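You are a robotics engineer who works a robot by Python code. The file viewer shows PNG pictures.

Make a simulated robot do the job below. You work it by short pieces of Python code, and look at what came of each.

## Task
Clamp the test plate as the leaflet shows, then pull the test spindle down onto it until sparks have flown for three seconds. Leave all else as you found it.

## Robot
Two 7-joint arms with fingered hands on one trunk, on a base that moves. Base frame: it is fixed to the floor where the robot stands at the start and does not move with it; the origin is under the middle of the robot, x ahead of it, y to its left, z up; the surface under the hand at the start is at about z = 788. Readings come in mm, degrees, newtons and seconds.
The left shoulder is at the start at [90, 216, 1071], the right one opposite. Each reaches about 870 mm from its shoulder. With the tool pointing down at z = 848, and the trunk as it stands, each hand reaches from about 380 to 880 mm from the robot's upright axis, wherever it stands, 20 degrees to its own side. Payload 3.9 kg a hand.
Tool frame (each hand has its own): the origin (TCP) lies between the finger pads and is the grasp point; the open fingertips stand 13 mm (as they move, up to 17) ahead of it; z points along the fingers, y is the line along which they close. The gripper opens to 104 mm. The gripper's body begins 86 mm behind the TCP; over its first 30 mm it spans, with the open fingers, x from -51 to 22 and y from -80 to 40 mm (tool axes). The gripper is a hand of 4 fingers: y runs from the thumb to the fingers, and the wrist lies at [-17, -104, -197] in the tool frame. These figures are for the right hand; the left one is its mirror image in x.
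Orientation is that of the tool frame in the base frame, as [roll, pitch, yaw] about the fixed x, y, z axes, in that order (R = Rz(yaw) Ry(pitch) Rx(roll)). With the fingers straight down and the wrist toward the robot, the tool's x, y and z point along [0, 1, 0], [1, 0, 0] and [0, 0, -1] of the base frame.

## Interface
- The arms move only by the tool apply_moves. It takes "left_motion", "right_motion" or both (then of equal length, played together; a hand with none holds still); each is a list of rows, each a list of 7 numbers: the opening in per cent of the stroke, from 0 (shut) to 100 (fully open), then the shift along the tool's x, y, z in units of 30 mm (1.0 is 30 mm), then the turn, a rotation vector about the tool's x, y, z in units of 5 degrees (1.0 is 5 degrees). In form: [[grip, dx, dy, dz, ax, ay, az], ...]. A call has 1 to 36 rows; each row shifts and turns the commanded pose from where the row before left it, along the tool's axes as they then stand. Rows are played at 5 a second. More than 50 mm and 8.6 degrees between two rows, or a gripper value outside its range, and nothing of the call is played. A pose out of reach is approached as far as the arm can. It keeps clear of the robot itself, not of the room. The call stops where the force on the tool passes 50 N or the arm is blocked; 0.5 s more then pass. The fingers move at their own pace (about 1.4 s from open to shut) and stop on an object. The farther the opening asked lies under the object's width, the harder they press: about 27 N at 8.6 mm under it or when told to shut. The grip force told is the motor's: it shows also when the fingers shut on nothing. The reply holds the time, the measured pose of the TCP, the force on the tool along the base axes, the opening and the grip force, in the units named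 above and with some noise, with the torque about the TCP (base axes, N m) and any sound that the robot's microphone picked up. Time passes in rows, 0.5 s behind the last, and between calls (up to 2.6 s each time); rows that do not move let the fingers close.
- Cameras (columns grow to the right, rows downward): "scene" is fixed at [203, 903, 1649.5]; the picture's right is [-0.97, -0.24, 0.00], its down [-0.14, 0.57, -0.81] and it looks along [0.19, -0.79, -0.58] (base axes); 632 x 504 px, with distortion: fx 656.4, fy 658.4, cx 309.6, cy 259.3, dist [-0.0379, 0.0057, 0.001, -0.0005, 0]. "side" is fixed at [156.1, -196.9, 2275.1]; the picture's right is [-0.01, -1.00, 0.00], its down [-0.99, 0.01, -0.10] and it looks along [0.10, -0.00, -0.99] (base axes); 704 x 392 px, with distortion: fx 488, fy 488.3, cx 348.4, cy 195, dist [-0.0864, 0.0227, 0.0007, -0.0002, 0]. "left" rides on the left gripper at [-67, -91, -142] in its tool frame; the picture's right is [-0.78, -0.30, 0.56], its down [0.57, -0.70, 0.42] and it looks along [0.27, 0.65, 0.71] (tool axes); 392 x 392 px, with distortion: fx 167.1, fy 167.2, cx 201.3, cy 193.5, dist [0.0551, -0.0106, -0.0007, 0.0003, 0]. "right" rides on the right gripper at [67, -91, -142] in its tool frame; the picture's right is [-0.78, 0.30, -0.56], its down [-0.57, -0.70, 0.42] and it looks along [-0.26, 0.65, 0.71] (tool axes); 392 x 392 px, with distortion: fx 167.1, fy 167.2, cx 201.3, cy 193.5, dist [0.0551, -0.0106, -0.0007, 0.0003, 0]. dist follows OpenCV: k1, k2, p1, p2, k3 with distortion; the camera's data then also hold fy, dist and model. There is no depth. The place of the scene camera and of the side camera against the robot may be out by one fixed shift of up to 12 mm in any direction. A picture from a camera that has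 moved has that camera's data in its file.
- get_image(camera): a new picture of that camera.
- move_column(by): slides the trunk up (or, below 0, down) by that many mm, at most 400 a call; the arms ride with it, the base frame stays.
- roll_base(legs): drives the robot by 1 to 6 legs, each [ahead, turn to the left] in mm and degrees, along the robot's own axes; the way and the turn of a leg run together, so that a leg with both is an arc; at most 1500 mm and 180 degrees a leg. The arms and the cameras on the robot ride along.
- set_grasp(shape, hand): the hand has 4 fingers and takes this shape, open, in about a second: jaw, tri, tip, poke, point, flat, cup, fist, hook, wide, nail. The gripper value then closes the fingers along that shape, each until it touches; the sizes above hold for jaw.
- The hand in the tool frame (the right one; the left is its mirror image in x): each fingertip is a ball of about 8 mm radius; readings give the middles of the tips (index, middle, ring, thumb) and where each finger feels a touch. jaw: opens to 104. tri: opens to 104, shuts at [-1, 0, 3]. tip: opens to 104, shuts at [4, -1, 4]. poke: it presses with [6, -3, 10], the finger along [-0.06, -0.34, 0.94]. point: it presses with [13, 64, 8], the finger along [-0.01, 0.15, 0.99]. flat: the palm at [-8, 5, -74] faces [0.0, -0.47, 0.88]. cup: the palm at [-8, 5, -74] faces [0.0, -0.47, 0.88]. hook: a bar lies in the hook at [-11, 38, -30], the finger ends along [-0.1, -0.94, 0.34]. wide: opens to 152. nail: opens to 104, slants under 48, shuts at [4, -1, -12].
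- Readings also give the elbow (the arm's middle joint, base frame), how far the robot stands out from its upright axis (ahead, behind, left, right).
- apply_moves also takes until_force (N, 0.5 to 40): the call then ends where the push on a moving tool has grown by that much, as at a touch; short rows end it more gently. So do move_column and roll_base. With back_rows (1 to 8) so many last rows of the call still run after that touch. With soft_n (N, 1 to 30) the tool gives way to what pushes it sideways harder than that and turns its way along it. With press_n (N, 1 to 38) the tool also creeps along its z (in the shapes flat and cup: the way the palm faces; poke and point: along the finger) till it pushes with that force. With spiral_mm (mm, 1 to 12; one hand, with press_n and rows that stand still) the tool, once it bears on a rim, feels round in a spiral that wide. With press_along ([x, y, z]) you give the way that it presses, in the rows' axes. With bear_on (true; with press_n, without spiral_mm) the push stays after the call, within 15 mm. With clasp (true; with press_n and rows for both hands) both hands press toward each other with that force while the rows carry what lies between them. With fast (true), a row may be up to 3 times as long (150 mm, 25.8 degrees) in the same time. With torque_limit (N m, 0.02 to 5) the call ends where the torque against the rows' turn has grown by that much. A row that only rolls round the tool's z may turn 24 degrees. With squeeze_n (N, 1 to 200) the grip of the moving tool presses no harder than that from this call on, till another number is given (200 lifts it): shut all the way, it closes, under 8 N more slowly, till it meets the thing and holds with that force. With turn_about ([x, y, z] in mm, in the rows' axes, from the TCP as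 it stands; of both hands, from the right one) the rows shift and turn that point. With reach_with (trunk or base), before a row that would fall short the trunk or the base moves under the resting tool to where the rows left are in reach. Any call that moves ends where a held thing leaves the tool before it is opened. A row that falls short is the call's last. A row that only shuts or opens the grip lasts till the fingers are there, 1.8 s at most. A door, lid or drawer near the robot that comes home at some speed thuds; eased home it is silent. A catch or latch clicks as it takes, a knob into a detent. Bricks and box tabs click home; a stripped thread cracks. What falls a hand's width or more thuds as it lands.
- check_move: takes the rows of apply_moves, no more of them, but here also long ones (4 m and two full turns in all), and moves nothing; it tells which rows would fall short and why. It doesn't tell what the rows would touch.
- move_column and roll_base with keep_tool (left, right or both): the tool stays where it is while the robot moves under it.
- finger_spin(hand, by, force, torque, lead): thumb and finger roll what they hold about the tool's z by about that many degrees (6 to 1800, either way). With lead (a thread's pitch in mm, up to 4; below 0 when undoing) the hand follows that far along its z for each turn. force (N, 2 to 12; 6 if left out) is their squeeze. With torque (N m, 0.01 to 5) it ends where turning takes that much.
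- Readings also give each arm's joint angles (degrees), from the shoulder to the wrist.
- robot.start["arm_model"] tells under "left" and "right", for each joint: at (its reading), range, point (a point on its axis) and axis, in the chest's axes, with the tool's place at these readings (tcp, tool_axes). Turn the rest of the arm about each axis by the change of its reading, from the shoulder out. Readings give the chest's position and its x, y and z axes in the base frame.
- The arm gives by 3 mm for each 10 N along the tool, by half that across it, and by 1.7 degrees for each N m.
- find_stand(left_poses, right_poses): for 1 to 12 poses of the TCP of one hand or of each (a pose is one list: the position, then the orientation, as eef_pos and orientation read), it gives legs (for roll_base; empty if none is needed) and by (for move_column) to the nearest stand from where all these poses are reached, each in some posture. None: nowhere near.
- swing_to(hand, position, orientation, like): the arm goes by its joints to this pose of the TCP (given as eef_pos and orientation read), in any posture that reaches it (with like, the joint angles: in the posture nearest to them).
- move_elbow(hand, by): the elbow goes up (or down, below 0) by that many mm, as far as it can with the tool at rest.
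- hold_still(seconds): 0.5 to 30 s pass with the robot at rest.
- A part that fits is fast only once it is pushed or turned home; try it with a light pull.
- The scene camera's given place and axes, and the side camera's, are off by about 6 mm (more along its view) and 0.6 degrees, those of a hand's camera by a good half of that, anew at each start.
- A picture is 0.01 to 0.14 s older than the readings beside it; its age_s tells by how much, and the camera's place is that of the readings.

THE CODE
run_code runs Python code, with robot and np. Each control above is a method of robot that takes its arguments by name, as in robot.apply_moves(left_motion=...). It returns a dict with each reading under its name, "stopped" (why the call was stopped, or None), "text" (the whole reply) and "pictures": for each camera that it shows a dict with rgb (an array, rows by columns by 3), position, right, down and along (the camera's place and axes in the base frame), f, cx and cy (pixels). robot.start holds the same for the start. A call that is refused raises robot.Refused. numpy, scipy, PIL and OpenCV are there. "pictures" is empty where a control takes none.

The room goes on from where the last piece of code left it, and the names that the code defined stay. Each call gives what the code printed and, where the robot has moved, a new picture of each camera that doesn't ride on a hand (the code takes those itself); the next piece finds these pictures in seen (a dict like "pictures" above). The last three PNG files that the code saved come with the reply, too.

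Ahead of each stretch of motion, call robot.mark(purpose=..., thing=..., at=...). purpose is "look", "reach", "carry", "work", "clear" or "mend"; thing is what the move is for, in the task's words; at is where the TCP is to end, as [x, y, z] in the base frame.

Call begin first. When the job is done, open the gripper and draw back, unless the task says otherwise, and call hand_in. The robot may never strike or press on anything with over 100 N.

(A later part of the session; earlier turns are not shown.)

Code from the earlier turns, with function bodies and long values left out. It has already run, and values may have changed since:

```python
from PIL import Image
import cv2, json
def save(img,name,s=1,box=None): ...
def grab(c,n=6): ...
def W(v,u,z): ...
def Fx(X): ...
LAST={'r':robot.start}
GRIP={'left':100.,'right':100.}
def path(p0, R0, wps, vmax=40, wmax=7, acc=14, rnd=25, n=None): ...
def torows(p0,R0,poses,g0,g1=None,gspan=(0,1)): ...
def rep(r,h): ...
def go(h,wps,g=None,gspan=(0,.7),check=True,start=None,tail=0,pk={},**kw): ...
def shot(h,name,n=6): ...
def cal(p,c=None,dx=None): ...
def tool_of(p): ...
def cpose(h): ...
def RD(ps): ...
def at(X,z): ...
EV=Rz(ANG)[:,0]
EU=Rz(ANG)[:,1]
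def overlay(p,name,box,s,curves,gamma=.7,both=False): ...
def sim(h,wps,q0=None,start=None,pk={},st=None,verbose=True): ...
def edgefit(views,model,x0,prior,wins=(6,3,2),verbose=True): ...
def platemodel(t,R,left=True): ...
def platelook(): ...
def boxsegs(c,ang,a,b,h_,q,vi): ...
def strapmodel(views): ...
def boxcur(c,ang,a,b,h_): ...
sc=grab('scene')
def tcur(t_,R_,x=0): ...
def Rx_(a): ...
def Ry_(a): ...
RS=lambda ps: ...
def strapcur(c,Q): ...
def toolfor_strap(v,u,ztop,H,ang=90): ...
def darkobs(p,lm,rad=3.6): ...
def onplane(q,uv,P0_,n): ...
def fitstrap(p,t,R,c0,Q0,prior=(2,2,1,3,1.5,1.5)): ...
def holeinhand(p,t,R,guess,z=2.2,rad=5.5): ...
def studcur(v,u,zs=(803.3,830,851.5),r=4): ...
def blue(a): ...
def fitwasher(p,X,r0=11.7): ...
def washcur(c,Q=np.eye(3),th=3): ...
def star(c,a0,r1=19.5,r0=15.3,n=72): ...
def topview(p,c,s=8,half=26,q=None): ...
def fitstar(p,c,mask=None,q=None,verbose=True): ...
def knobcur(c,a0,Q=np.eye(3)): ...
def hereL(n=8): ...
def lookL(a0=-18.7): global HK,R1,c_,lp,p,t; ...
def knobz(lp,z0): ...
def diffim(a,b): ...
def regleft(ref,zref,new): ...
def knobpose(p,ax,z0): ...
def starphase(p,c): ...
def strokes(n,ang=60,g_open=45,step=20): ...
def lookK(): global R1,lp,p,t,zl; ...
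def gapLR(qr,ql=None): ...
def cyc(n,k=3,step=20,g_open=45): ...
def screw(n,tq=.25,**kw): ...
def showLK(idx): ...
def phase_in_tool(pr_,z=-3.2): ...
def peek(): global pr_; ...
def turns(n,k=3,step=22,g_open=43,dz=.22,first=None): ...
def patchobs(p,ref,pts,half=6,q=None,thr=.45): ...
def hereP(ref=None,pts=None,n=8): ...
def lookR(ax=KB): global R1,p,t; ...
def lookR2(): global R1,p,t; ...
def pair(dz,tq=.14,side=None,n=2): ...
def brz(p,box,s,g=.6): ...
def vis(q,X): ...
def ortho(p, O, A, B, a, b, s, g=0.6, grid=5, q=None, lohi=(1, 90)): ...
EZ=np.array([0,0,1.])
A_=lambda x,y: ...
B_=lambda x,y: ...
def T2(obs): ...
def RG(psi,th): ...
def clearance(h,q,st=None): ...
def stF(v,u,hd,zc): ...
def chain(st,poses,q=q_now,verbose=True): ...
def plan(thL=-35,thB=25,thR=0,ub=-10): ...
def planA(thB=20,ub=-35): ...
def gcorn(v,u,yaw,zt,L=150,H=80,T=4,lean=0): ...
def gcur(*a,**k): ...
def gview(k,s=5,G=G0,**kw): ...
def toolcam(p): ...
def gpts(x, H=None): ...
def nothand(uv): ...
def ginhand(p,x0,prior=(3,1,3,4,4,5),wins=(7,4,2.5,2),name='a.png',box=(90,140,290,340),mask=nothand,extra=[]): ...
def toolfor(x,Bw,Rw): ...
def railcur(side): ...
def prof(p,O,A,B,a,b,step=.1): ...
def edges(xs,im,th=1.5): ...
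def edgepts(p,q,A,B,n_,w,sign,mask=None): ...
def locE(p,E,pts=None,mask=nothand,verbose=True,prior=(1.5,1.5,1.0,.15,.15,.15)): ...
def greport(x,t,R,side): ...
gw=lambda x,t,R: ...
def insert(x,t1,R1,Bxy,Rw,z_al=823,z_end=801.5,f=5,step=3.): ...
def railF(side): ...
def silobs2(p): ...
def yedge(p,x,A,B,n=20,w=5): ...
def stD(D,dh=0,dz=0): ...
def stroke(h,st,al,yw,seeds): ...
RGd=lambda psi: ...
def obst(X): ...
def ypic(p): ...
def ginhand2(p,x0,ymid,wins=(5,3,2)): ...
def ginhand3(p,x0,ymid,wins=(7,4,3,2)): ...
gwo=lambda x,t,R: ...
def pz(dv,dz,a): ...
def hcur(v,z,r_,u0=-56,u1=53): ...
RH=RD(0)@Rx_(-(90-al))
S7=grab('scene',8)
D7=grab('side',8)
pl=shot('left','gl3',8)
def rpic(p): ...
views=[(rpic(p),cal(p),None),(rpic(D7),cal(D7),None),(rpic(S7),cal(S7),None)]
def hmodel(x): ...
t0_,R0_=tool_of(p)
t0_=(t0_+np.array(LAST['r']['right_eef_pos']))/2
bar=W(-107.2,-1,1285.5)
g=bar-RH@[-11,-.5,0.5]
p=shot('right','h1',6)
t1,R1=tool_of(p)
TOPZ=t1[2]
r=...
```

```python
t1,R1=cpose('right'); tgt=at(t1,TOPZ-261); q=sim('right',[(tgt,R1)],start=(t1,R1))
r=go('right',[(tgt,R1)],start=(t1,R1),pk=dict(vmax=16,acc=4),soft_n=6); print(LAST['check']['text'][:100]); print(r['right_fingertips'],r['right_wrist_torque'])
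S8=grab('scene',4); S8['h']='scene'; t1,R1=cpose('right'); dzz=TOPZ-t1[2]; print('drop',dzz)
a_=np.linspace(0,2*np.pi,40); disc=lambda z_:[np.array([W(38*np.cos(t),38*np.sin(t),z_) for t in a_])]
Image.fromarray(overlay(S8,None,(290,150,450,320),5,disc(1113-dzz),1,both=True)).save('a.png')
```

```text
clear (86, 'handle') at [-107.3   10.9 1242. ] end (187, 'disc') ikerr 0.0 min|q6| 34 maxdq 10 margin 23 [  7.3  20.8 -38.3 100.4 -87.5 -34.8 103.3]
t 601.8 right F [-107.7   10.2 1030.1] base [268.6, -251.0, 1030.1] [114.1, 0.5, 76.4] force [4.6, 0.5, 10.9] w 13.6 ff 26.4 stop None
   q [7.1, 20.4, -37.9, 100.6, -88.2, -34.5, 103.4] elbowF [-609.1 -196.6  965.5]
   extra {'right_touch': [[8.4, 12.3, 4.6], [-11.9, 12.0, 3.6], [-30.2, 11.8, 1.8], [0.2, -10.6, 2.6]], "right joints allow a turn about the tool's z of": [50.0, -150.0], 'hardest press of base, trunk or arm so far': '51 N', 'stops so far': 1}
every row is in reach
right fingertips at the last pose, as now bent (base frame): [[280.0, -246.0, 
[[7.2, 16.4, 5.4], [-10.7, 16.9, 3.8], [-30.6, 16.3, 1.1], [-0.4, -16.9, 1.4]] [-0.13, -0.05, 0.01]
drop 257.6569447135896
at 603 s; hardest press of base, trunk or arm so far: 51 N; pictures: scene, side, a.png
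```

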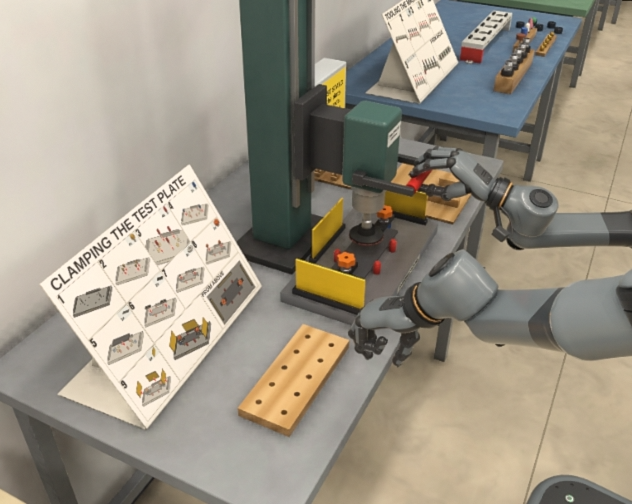

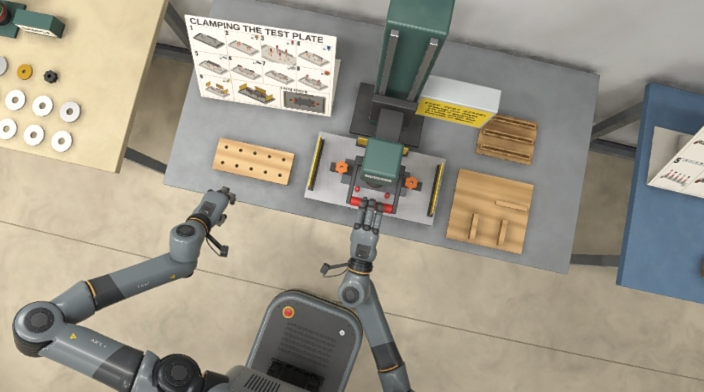

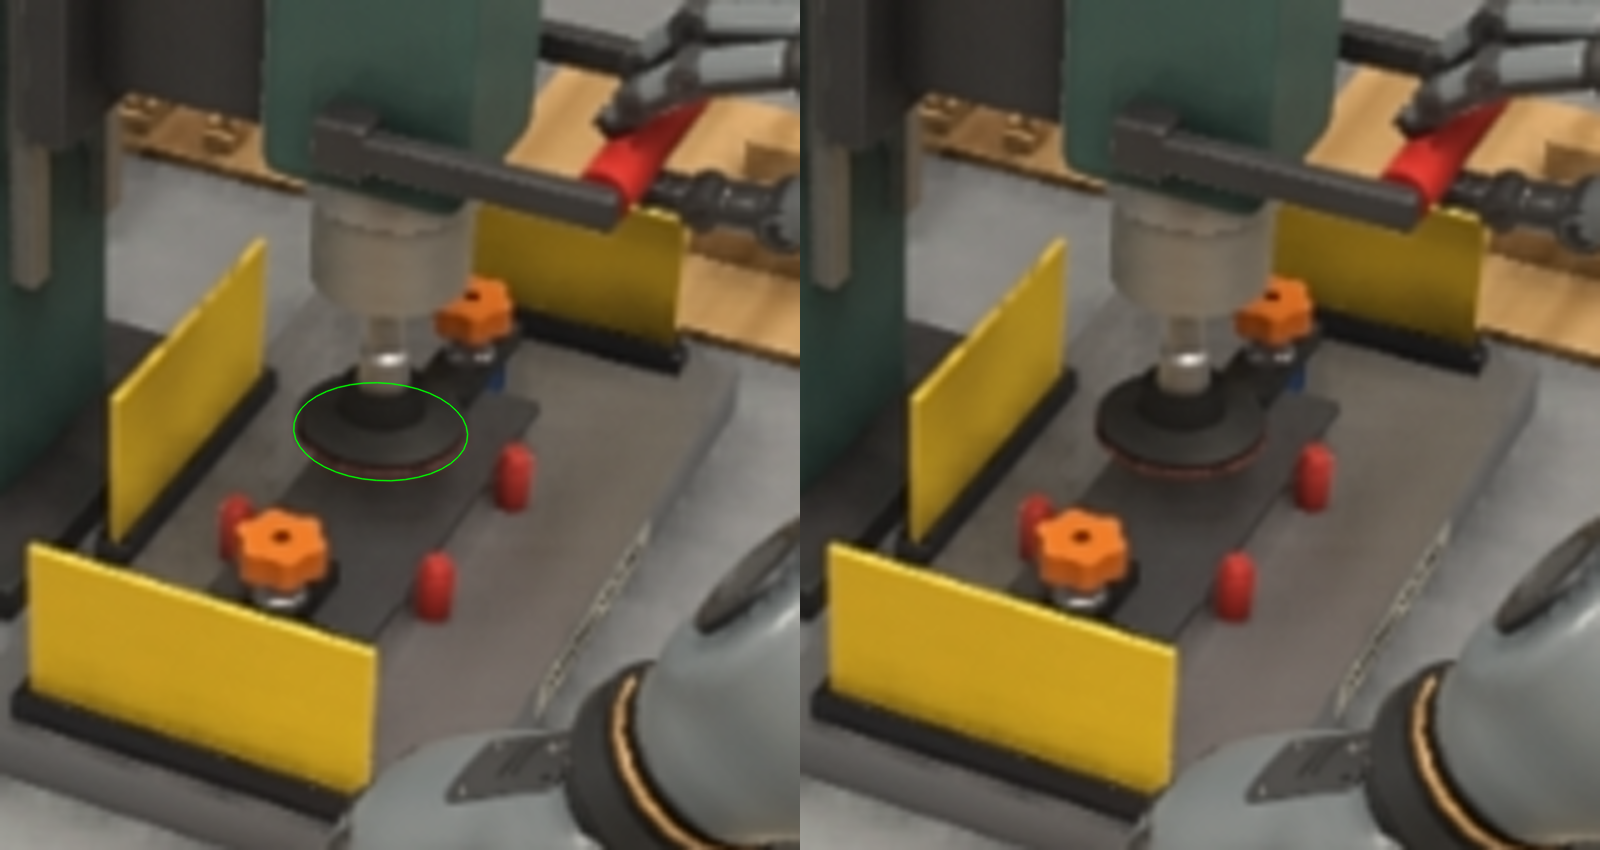

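```python
def snd(r): return [l for l in r['text'].split('\n') if any(w in l.lower() for w in('sound','hear','mic','noise'))]
robot.mark(purpose='work',thing='pull the test spindle down onto the plate',at=list(map(float,at(t1,994))))
r=robot.apply_moves(right_motion=torows(t1,R1,[(t1-EZ*d,R1) for d in (4,9,14,19,24,27,30,32,34,36,38,40,42,44)],0,None,(0,1)),until_force=7); rep(r,'right'); print(r['right_fingertips'],r['right_wrist_torque'],snd(r))
S8=grab('scene',1); S8['h']='scene'; pl=grab('left',1)
save(S8,'a.png',5,(290,150,450,320)); save(pl,'b.png',5,(230,0,392,150))
```

```text
t 605.9 right F [-108.8   11.4 1000.1] base [267.8, -249.6, 1000.1] [113.7, 0.3, 76.3] force [3.2, 0.0, 9.7] w 13.6 ff 27.1 stop stopped in row 13 (right hand): the force on the tool changed by as much as was asked; the commanded pose now lies on the row's line, as far along as the tool got
   q [8.0, 22.2, -39.9, 96.2, -94.0, -37.1, 112.3] elbowF [-603.3 -207.7  970.6]
   extra {'right_touch': [[8.1, 12.6, 5.3], [-11.4, 12.3, 3.9], [-31.5, 12.8, 2.4], [0.1, -10.4, 2.6]], "right joints allow a turn about the tool's z of": [60.0, -150.0], 'hardest press of base, trunk or arm so far': '51 N', 'stops so far': 1, 'stopped in row 13 (right hand)': "the force on the tool changed by as much as was asked; the commanded pose now lies on the row's line, as far along as the tool got"}
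[[9.1, 17.9, 4.9], [-10.7, 18.1, 4.6], [-30.6, 18.1, 0.6], [0.2, -15.6, 2.3]] [-0.12, -0.08, 0.04] []
at 606 s; hardest press of base, trunk or arm so far: 51 N; pictures: scene, side, a.png, b.png
```

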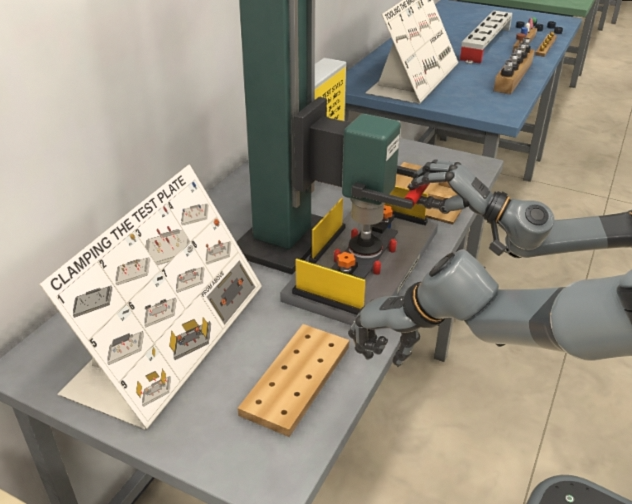

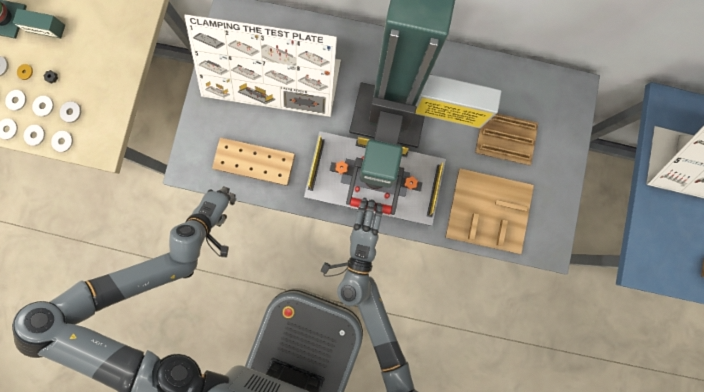

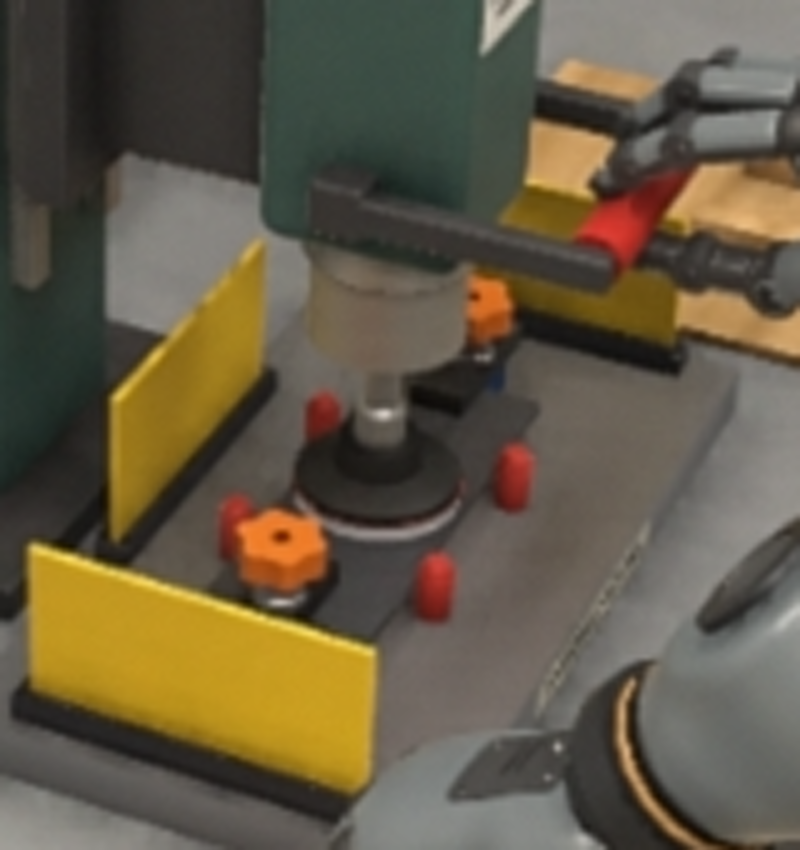

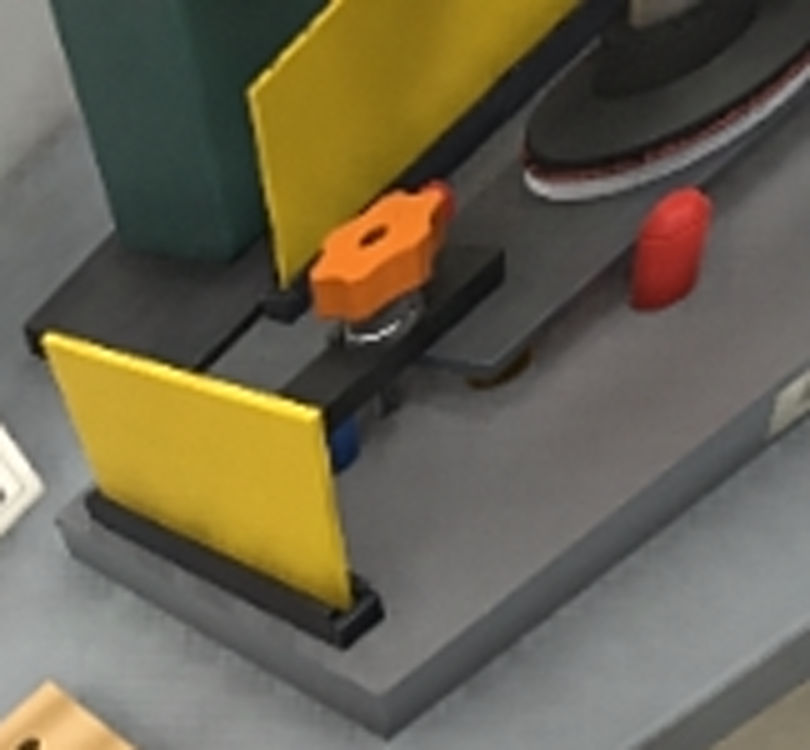

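```python
t1,R1=cpose('right')
robot.mark(purpose='work',thing='hold the disc on the plate for three seconds of sparks',at=list(map(float,t1-EZ*8)))
r=robot.apply_moves(right_motion=torows(t1,R1,[(t1-EZ*d,R1) for d in (3.5,7,9.5)],0,None,(0,1))); rep(r,'right'); print(r['right_fingertips'],snd(r))
LOG=[]
def peek():
    o=robot.get_image(camera='scene'); LOG.append((o.get('t'),o['pictures']['scene']['rgb'])); return o
peek(); pl=grab('left',1); print([l[0] for l in LOG])
save(LOG[-1][1],'a.png',4,(260,130,480,340)); save(pl,'b.png',4,(200,0,392,180))
```

```text
t 609.1 right F [-109.    10.9  995. ] base [267.5, -250.0, 995.0] [113.6, 0.4, 76.3] force [5.8, 0.8, 16.7] w 13.6 ff 27.1 stop None
   q [8.0, 22.5, -40.3, 95.4, -94.8, -37.5, 113.6] elbowF [-604.5 -211.8  970.6]
   extra {'right_touch': [[8.1, 12.5, 5.3], [-11.4, 12.9, 4.5], [-31.4, 13.2, 2.4], [-0.1, -10.0, 3.4]], "right joints allow a turn about the tool's z of": [60.0, -150.0], 'hardest press of base, trunk or arm so far': '51 N', 'stops so far': 1}
[[9.1, 17.9, 4.9], [-10.7, 18.1, 4.6], [-30.6, 18.1, 0.6], [0.2, -15.6, 2.3]] []
[None]
at 609 s; hardest press of base, trunk or arm so far: 51 N; pictures: scene, side, a.png, b.png
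```

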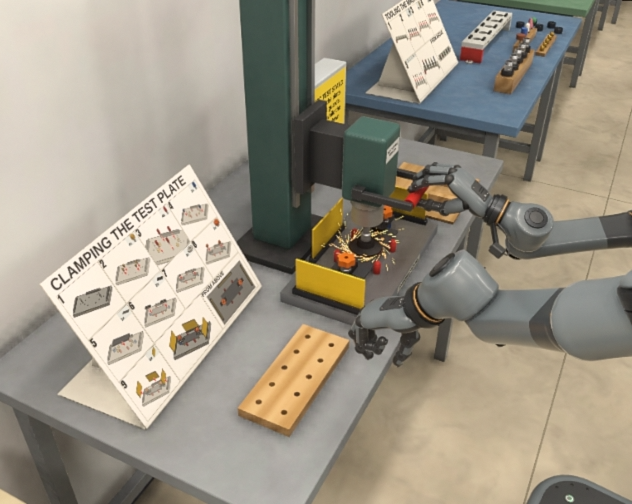

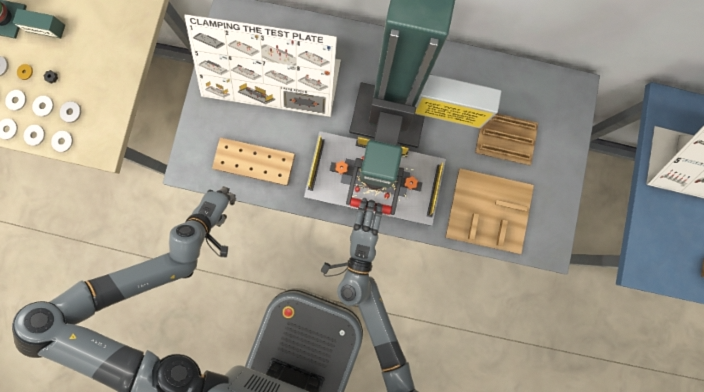

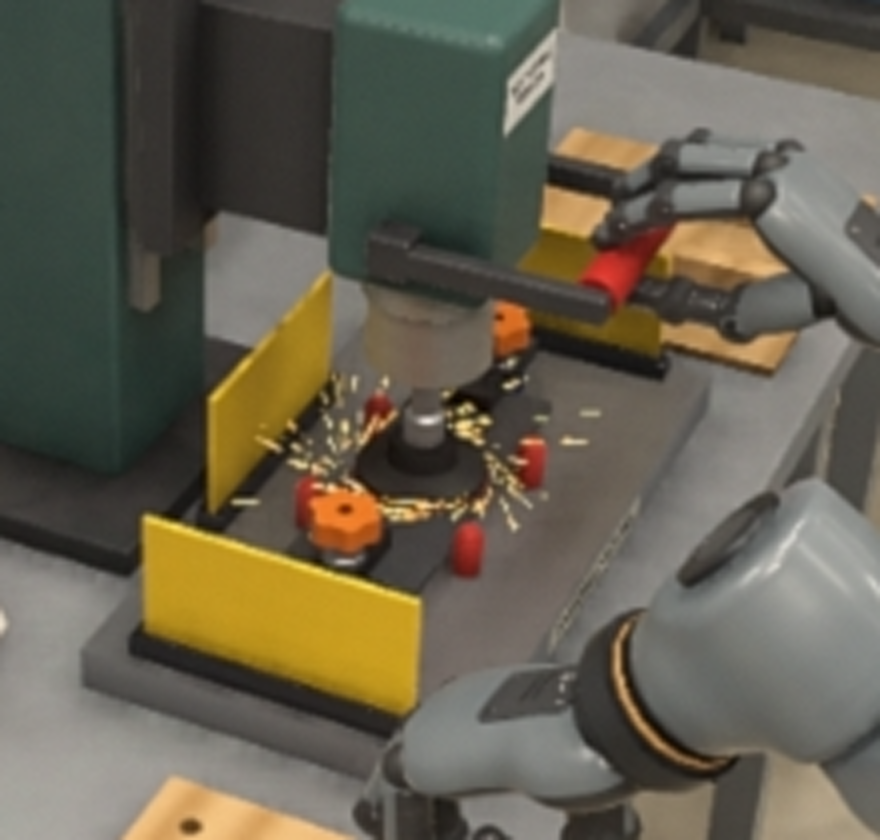

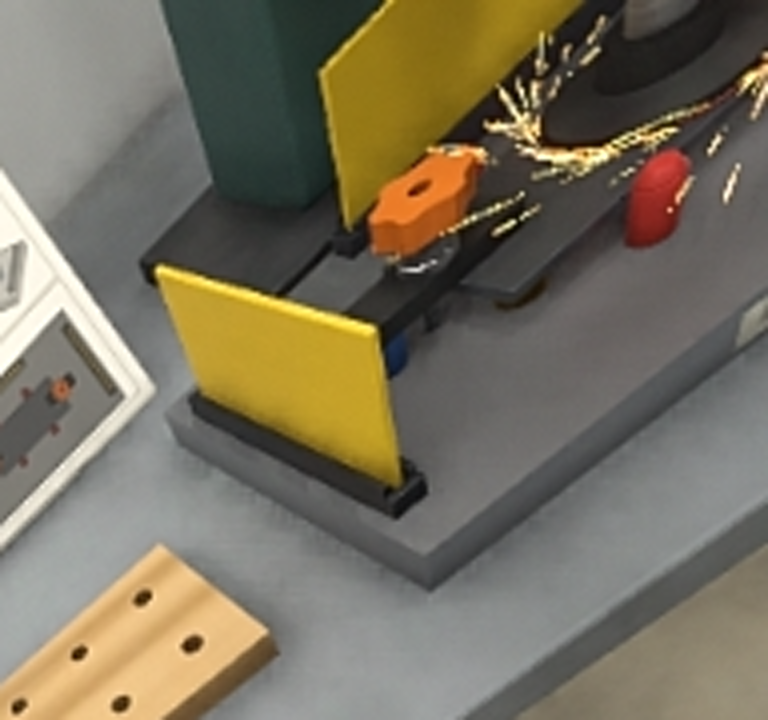

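```python
ref=S8['rgb'].astype(int)
def sparks():
    a=robot.get_image(camera='scene')['pictures']['scene']['rgb']; d=(a.astype(int)-ref)[215:275,330:410]; return int((d[...,:2].min(2)>60).sum()),a
shots=[]; ok=True
while True:
    r=robot.hold_still(seconds=.5); n,a=sparks(); shots.append(a[190:300,310:430]); print(r['t'],r['right_wrist_force'],'spark px',n,snd(r)); ok&=n>40
    if r['t']>=612.4 or len(shots)>8: break
rep(r,'right')
if ok:
    t1,R1=cpose('right'); tgt=at(t1,TOPZ-14)
    robot.mark(purpose='work',thing='let the test spindle back up',at=list(map(float,at(t1,TOPZ))))
    r=go('right',[(tgt,R1)],start=(t1,R1),pk=dict(vmax=16,acc=4),check=False,soft_n=6); print(r['right_fingertips'],snd(r))
save(np.hstack(shots),'a.png',2)
```

```text
612.0 [5.5, 0.9, 15.7] spark px 236 []
612.7 [6.2, 0.5, 17.1] spark px 298 []
t 612.7 right F [-109.    10.9  995. ] base [267.5, -250.0, 995.0] [113.6, 0.4, 76.4] force [6.2, 0.5, 17.1] w 13.6 ff 27.2 stop None
   q [8.1, 22.5, -40.3, 95.4, -94.8, -37.5, 113.6] elbowF [-604.5 -211.8  970.6]
   extra {'left_mean force': [-0.42, 0.1, -0.1], 'right_mean force': [5.17, 0.69, 16.45], 'right_touch': [[7.8, 12.9, 5.4], [-10.8, 13.8, 4.4], [-31.4, 12.4, 2.5], [0.2, -9.8, 3.0]], 'hardest press of base, trunk or arm so far': '51 N', 'stops so far': 1}
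t 617.5 right F [-108.    11.5 1265.7] base [268.6, -249.7, 1265.7] [114.4, 0.3, 76.7] force [-3.3, 2.7, 3.3] w 13.6 ff 26.9 stop None
   q [28.0, 13.4, -32.9, 121.7, -37.0, -54.0, 47.0] elbowF [-496.5 -169.4  997.6]
   extra {'right_touch': [[7.6, 11.8, 5.1], [-11.3, 11.5, 4.3], [-30.6, 11.1, 1.7], [-1.4, -11.6, 3.2]], "right joints allow a turn about the tool's z of": [30.0, -320.0], 'hardest press of base, trunk or arm so far': '51 N', 'stops so far': 1}
[[8.5, 16.1, 4.4], [-12.2, 17.4, 3.7], [-31.8, 16.4, 0.8], [-0.1, -16.3, 2.9]] []
at 618 s; hardest press of base, trunk or arm so far: 51 N; pictures: scene, side, a.png
```

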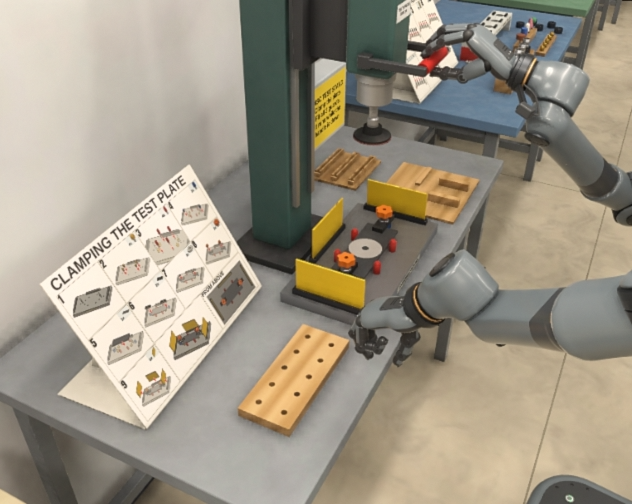

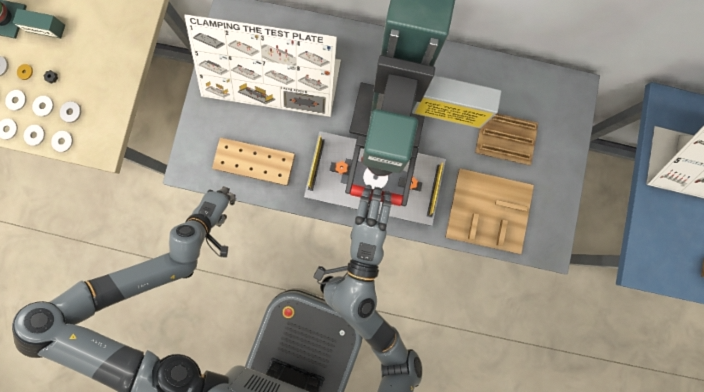

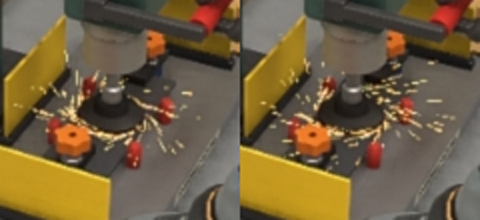

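```python
t1,R1=cpose('right'); tgt=at(t1,TOPZ+.5)-EV*.3
robot.mark(purpose='work',thing='let the test spindle back up',at=list(map(float,tgt)))
r=go('right',[(tgt,R1)],start=(t1,R1),pk=dict(vmax=5,acc=2),check=False,until_force=7); print(snd(r))
t1,R1=cpose('right')
wc=[(t1-R1[:,2]*62,R1),(W(-235,-215,1120),RD(-5)@Rx_(-50))]
sim('right',wc,start=(t1,R1),pk=dict(rnd=[25])); c=go('right',wc,start=(t1,R1),pk=dict(rnd=[25]),check='only')
```

```text
t 620.0 right F [-107.5   10.8 1288. ] base [268.9, -250.4, 1288.0] [114.5, 0.4, 76.7] force [-4.1, 2.7, 0.1] w 13.6 ff 26.6 stop None
   q [31.6, 12.8, -31.8, 122.1, -33.7, -57.1, 44.2] elbowF [-479.9 -165.5 1011.9]
   extra {'right_touch': [[8.0, 10.8, 5.7], [-11.3, 11.3, 3.4], [-30.6, 10.8, 2.2], [-1.1, -12.5, 1.6]], "right joints allow a turn about the tool's z of": [40.0, -320.0], 'hardest press of base, trunk or arm so far': '51 N', 'stops so far': 1}
[]
clear (92, 'handle') at [-115.4   11.2 1289.4] end (273, 'handle') ikerr 40.7 min|q6| 36 maxdq 7 margin 1 [-21.5  37.7  -3.5 143.  -11.5 -35.8  44.6]
12 right hand would fall short: row 7, 8, 9 (row 7: joint 4 at its end (1 is at the shoulder); short by 29.0 mm and 2.0 degrees; another posture of the arm reaches the last pose; with reach_with the robot looks for a place from which the rows are in reach)
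right fingertips at the last pose, as now bent (base frame): [[111.0, -439.0, 1129.0], [104.0, -457.0, 1129.0], [96.0, -475.0, 1131.0], [86.0, -440.0, 1104.0]]
at 620 s; hardest press of base, trunk or arm so far: 51 N; pictures: scene, side
```

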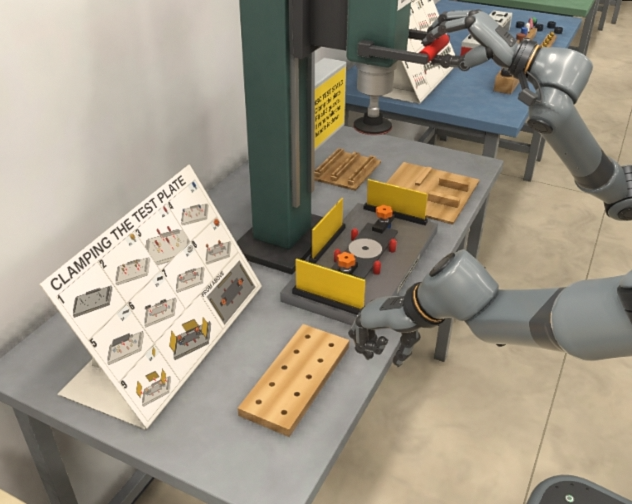

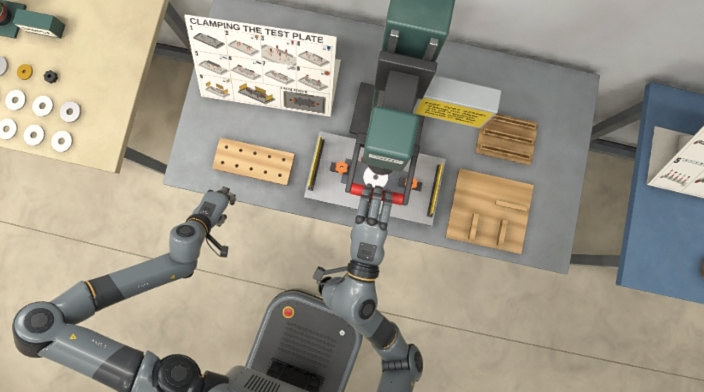

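```python
cands={'down':[(t1-R1[:,2]*62,R1),(W(-245,10,1090),RD(0)@Rx_(-45))],'down2':[(t1-R1[:,2]*62,R1),(W(-235,10,1050),RD(0)@Rx_(-40))],'down3':[(t1-R1[:,2]*62,R1),(W(-200,10,1180),RD(0)@Rx_(-55)),(W(-260,-10,1020),RD(0)@Rx_(-35))]}
for k,wc in cands.items():
    print(k); sim('right',wc,start=(t1,R1),pk=dict(rnd=25)); c=go('right',wc,start=(t1,R1),pk=dict(rnd=25),check='only')
    print('  min tip gap to the handle',min(round(float(np.hypot(*(Fx(a+b@np.array(f))[[0,2]]-[-107.2,1285.5])))-20) for a,b in path(t1,R1,wc,rnd=25)[2:] for f in([0,38,4],[0,-38,3],[0,58,-22])))
```

```text
down
clear (92, 'handle') at [-115.6   11.2 1289.5] end (242, 'handle') ikerr 0.0 min|q6| 58 maxdq 6 margin 4 [ -2.8  22.5 -48.9 140.1 -45.5 -61.6  49.1]
10 every row is in reach
right fingertips at the last pose, as now bent (base frame): [[154.0, -217.0, 1098.0], [149.0, -235.0, 1098.0], [142.0, -254.0, 1100.0], [127.0, -220.0, 1075.0]]
  min tip gap to the handle 34
down2
clear (92, 'handle') at [-115.5   11.2 1289.5] end (243, 'handle') ikerr 0.0 min|q6| 58 maxdq 6 margin 6 [ -3.4  22.2 -47.8 136.2 -42.1 -61.1  49.4]
11 every row is in reach
right fingertips at the last pose, as now bent (base frame): [[164.0, -219.0, 1056.0], [159.0, -238.0, 1057.0], [152.0, -257.0, 1059.0], [135.0, -222.0, 1036.0]]
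  min tip gap to the handle 29
down3
clear (92, 'handle') at [-115.4   11.2 1289.4] end (269, 'handle') ikerr 0.0 min|q6| 58 maxdq 6 margin 4 [ -9.8  26.2 -46.6 139.5 -39.4 -60.3  48.7]
12 every row is in reach
right fingertips at the last pose, as now bent (base frame): [[135.0, -233.0, 1025.0], [130.0, -251.0, 1026.0], [124.0, -270.0, 1029.0], [105.0, -235.0, 1008.0]]
  min tip gap to the handle 30
at 620 s; hardest press of base, trunk or arm so far: 51 N; pictures: scene, side
```

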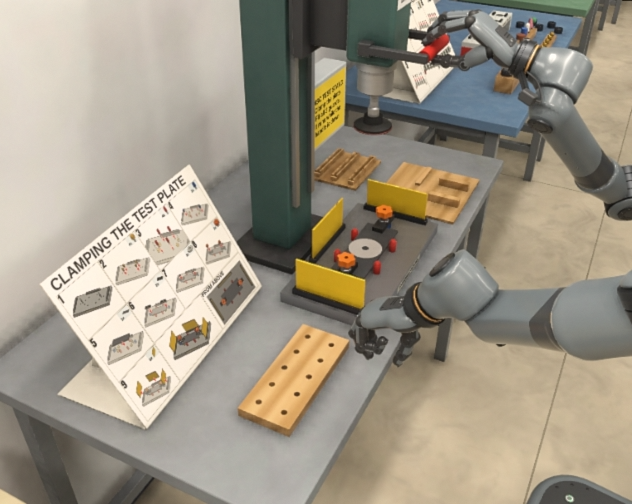

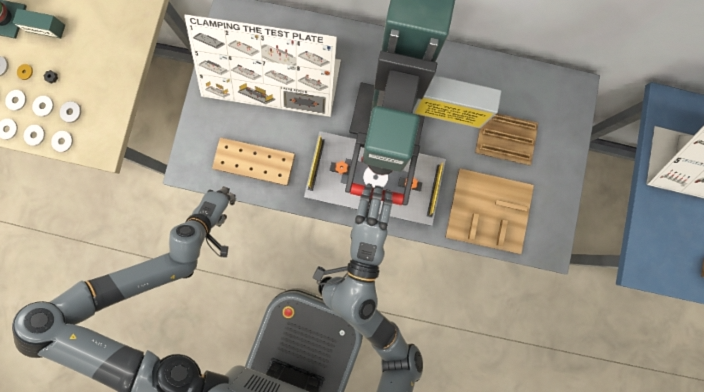

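```python
wc=cands['down2']
robot.mark(purpose='clear',thing='red handle of the test spindle',at=list(map(float,wc[-1][0])))
r=robot.apply_moves(right_motion=[[55,0,0,0,0,0,0]]); GRIP['right']=55; rep(r,'right')
r=go('right',wc,start=(t1,R1),pk=dict(rnd=25,vmax=32,acc=9),g=80,gspan=(.5,1),tail=1); print(snd(r))
S9=grab('scene',8); S9['h']='scene'; p=shot('right','z0',6); D9=grab('side',6)
Image.fromarray(np.hstack([cv2.resize(x['rgb'][20:335,270:470],None,fx=3,fy=3,interpolation=cv2.INTER_CUBIC) for x in (S7,S9)])).save('a.png')
save(p,'b.png',3)
d=np.abs(S9['rgb'].astype(int)-sc['rgb'].astype(int)).max(2); Image.fromarray(np.hstack([sc['rgb'],np.repeat(np.clip(d*3,0,255).astype(np.uint8)[...,None],3,2)])).save('c.png')
```

```text
t 622.4 right F [-107.5   11.2 1287.8] base [269.0, -250.1, 1287.8] [114.5, 0.4, 76.7] force [0.1, 0.3, -0.4] w 56.1 ff 0.1 stop None
   q [31.5, 12.7, -31.9, 122.3, -33.9, -57.3, 44.1] elbowF [-481.7 -165.6 1008.4]
   extra {'left_mean force': [0.2, 0.03, 0.13], 'right_mean force': [-0.22, 0.05, 0.48], "right joints allow a turn about the tool's z of": [40.0, -320.0], 'hardest press of base, trunk or arm so far': '51 N', 'stops so far': 1}
t 625.6 right F [-233.2    9.5 1049. ] base [146.4, -222.4, 1049.0] [140.1, 0.0, 76.7] force [-1.2, 0.0, 0.5] w 83.2 ff 0.0 stop None
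   q [-2.9, 22.6, -48.0, 136.1, -41.9, -61.4, 49.7] elbowF [-665.7 -198.4  960.5]
   extra {"right joints allow a turn about the tool's z of": [50.0, -320.0], 'hardest press of base, trunk or arm so far': '51 N', 'stops so far': 1}
[]
at 626 s; hardest press of base, trunk or arm so far: 51 N; pictures: scene, side, a.png, b.png, c.png
```

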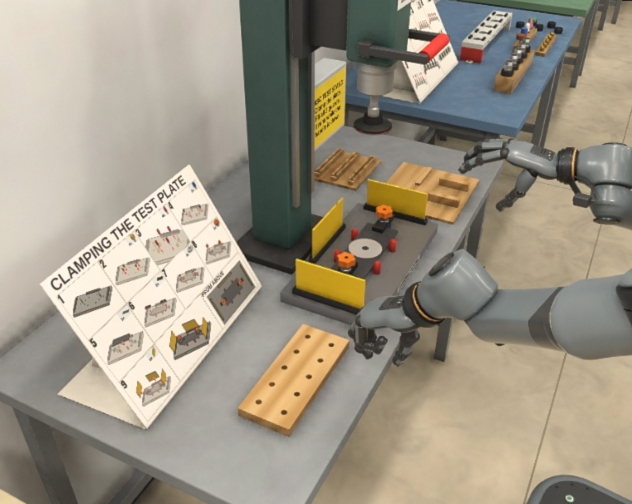

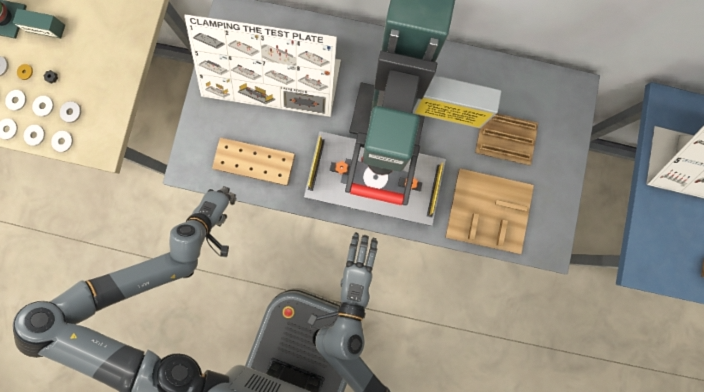

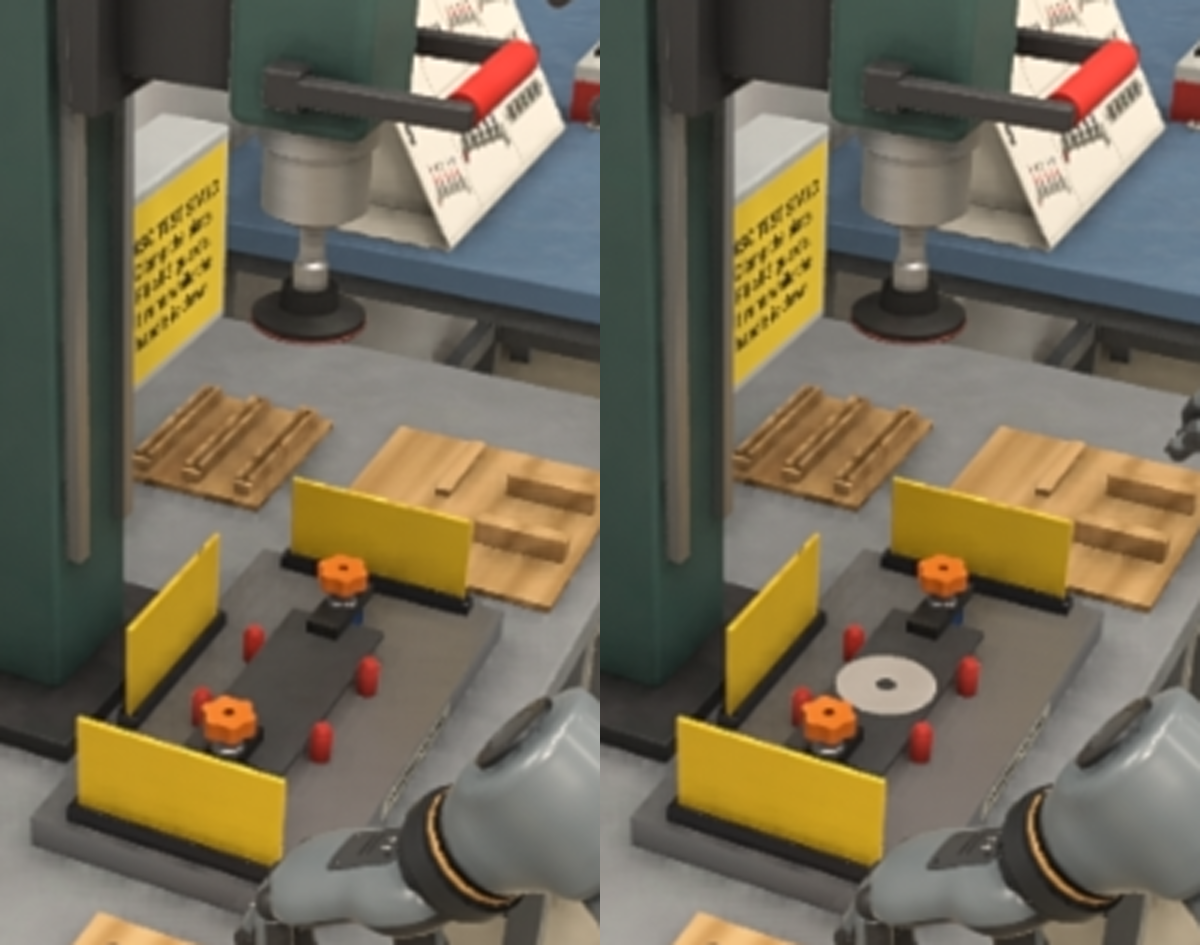

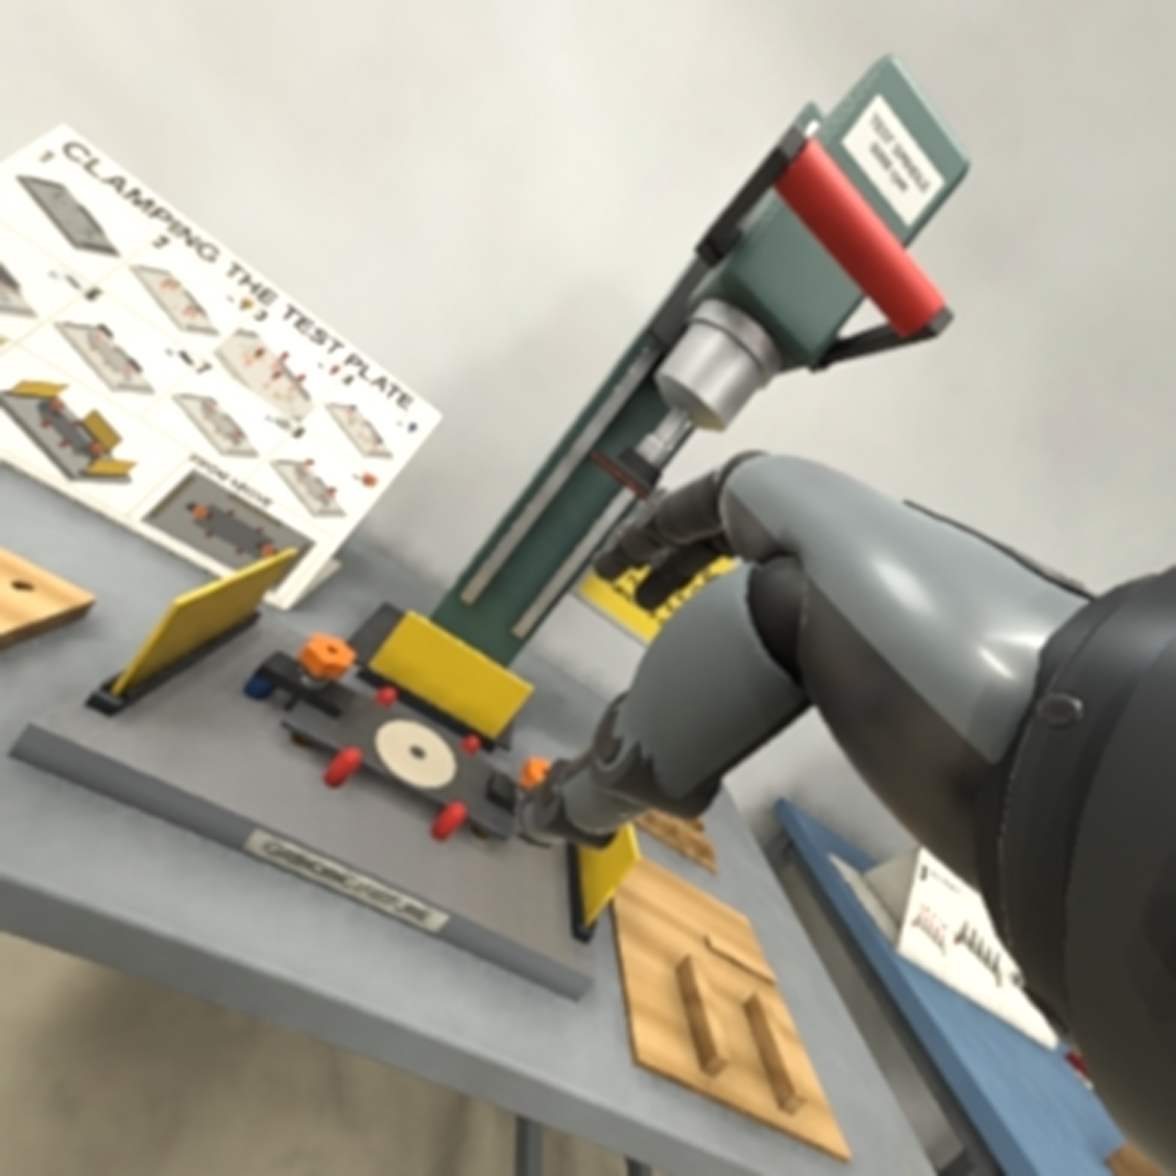

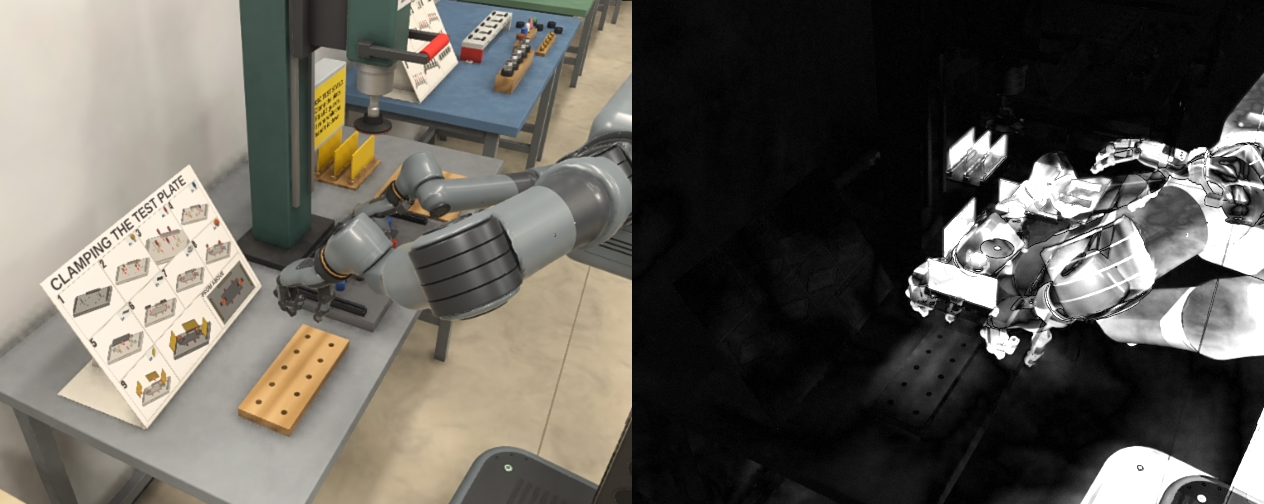

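Request:
hand_in()

```text
Handed in.
```

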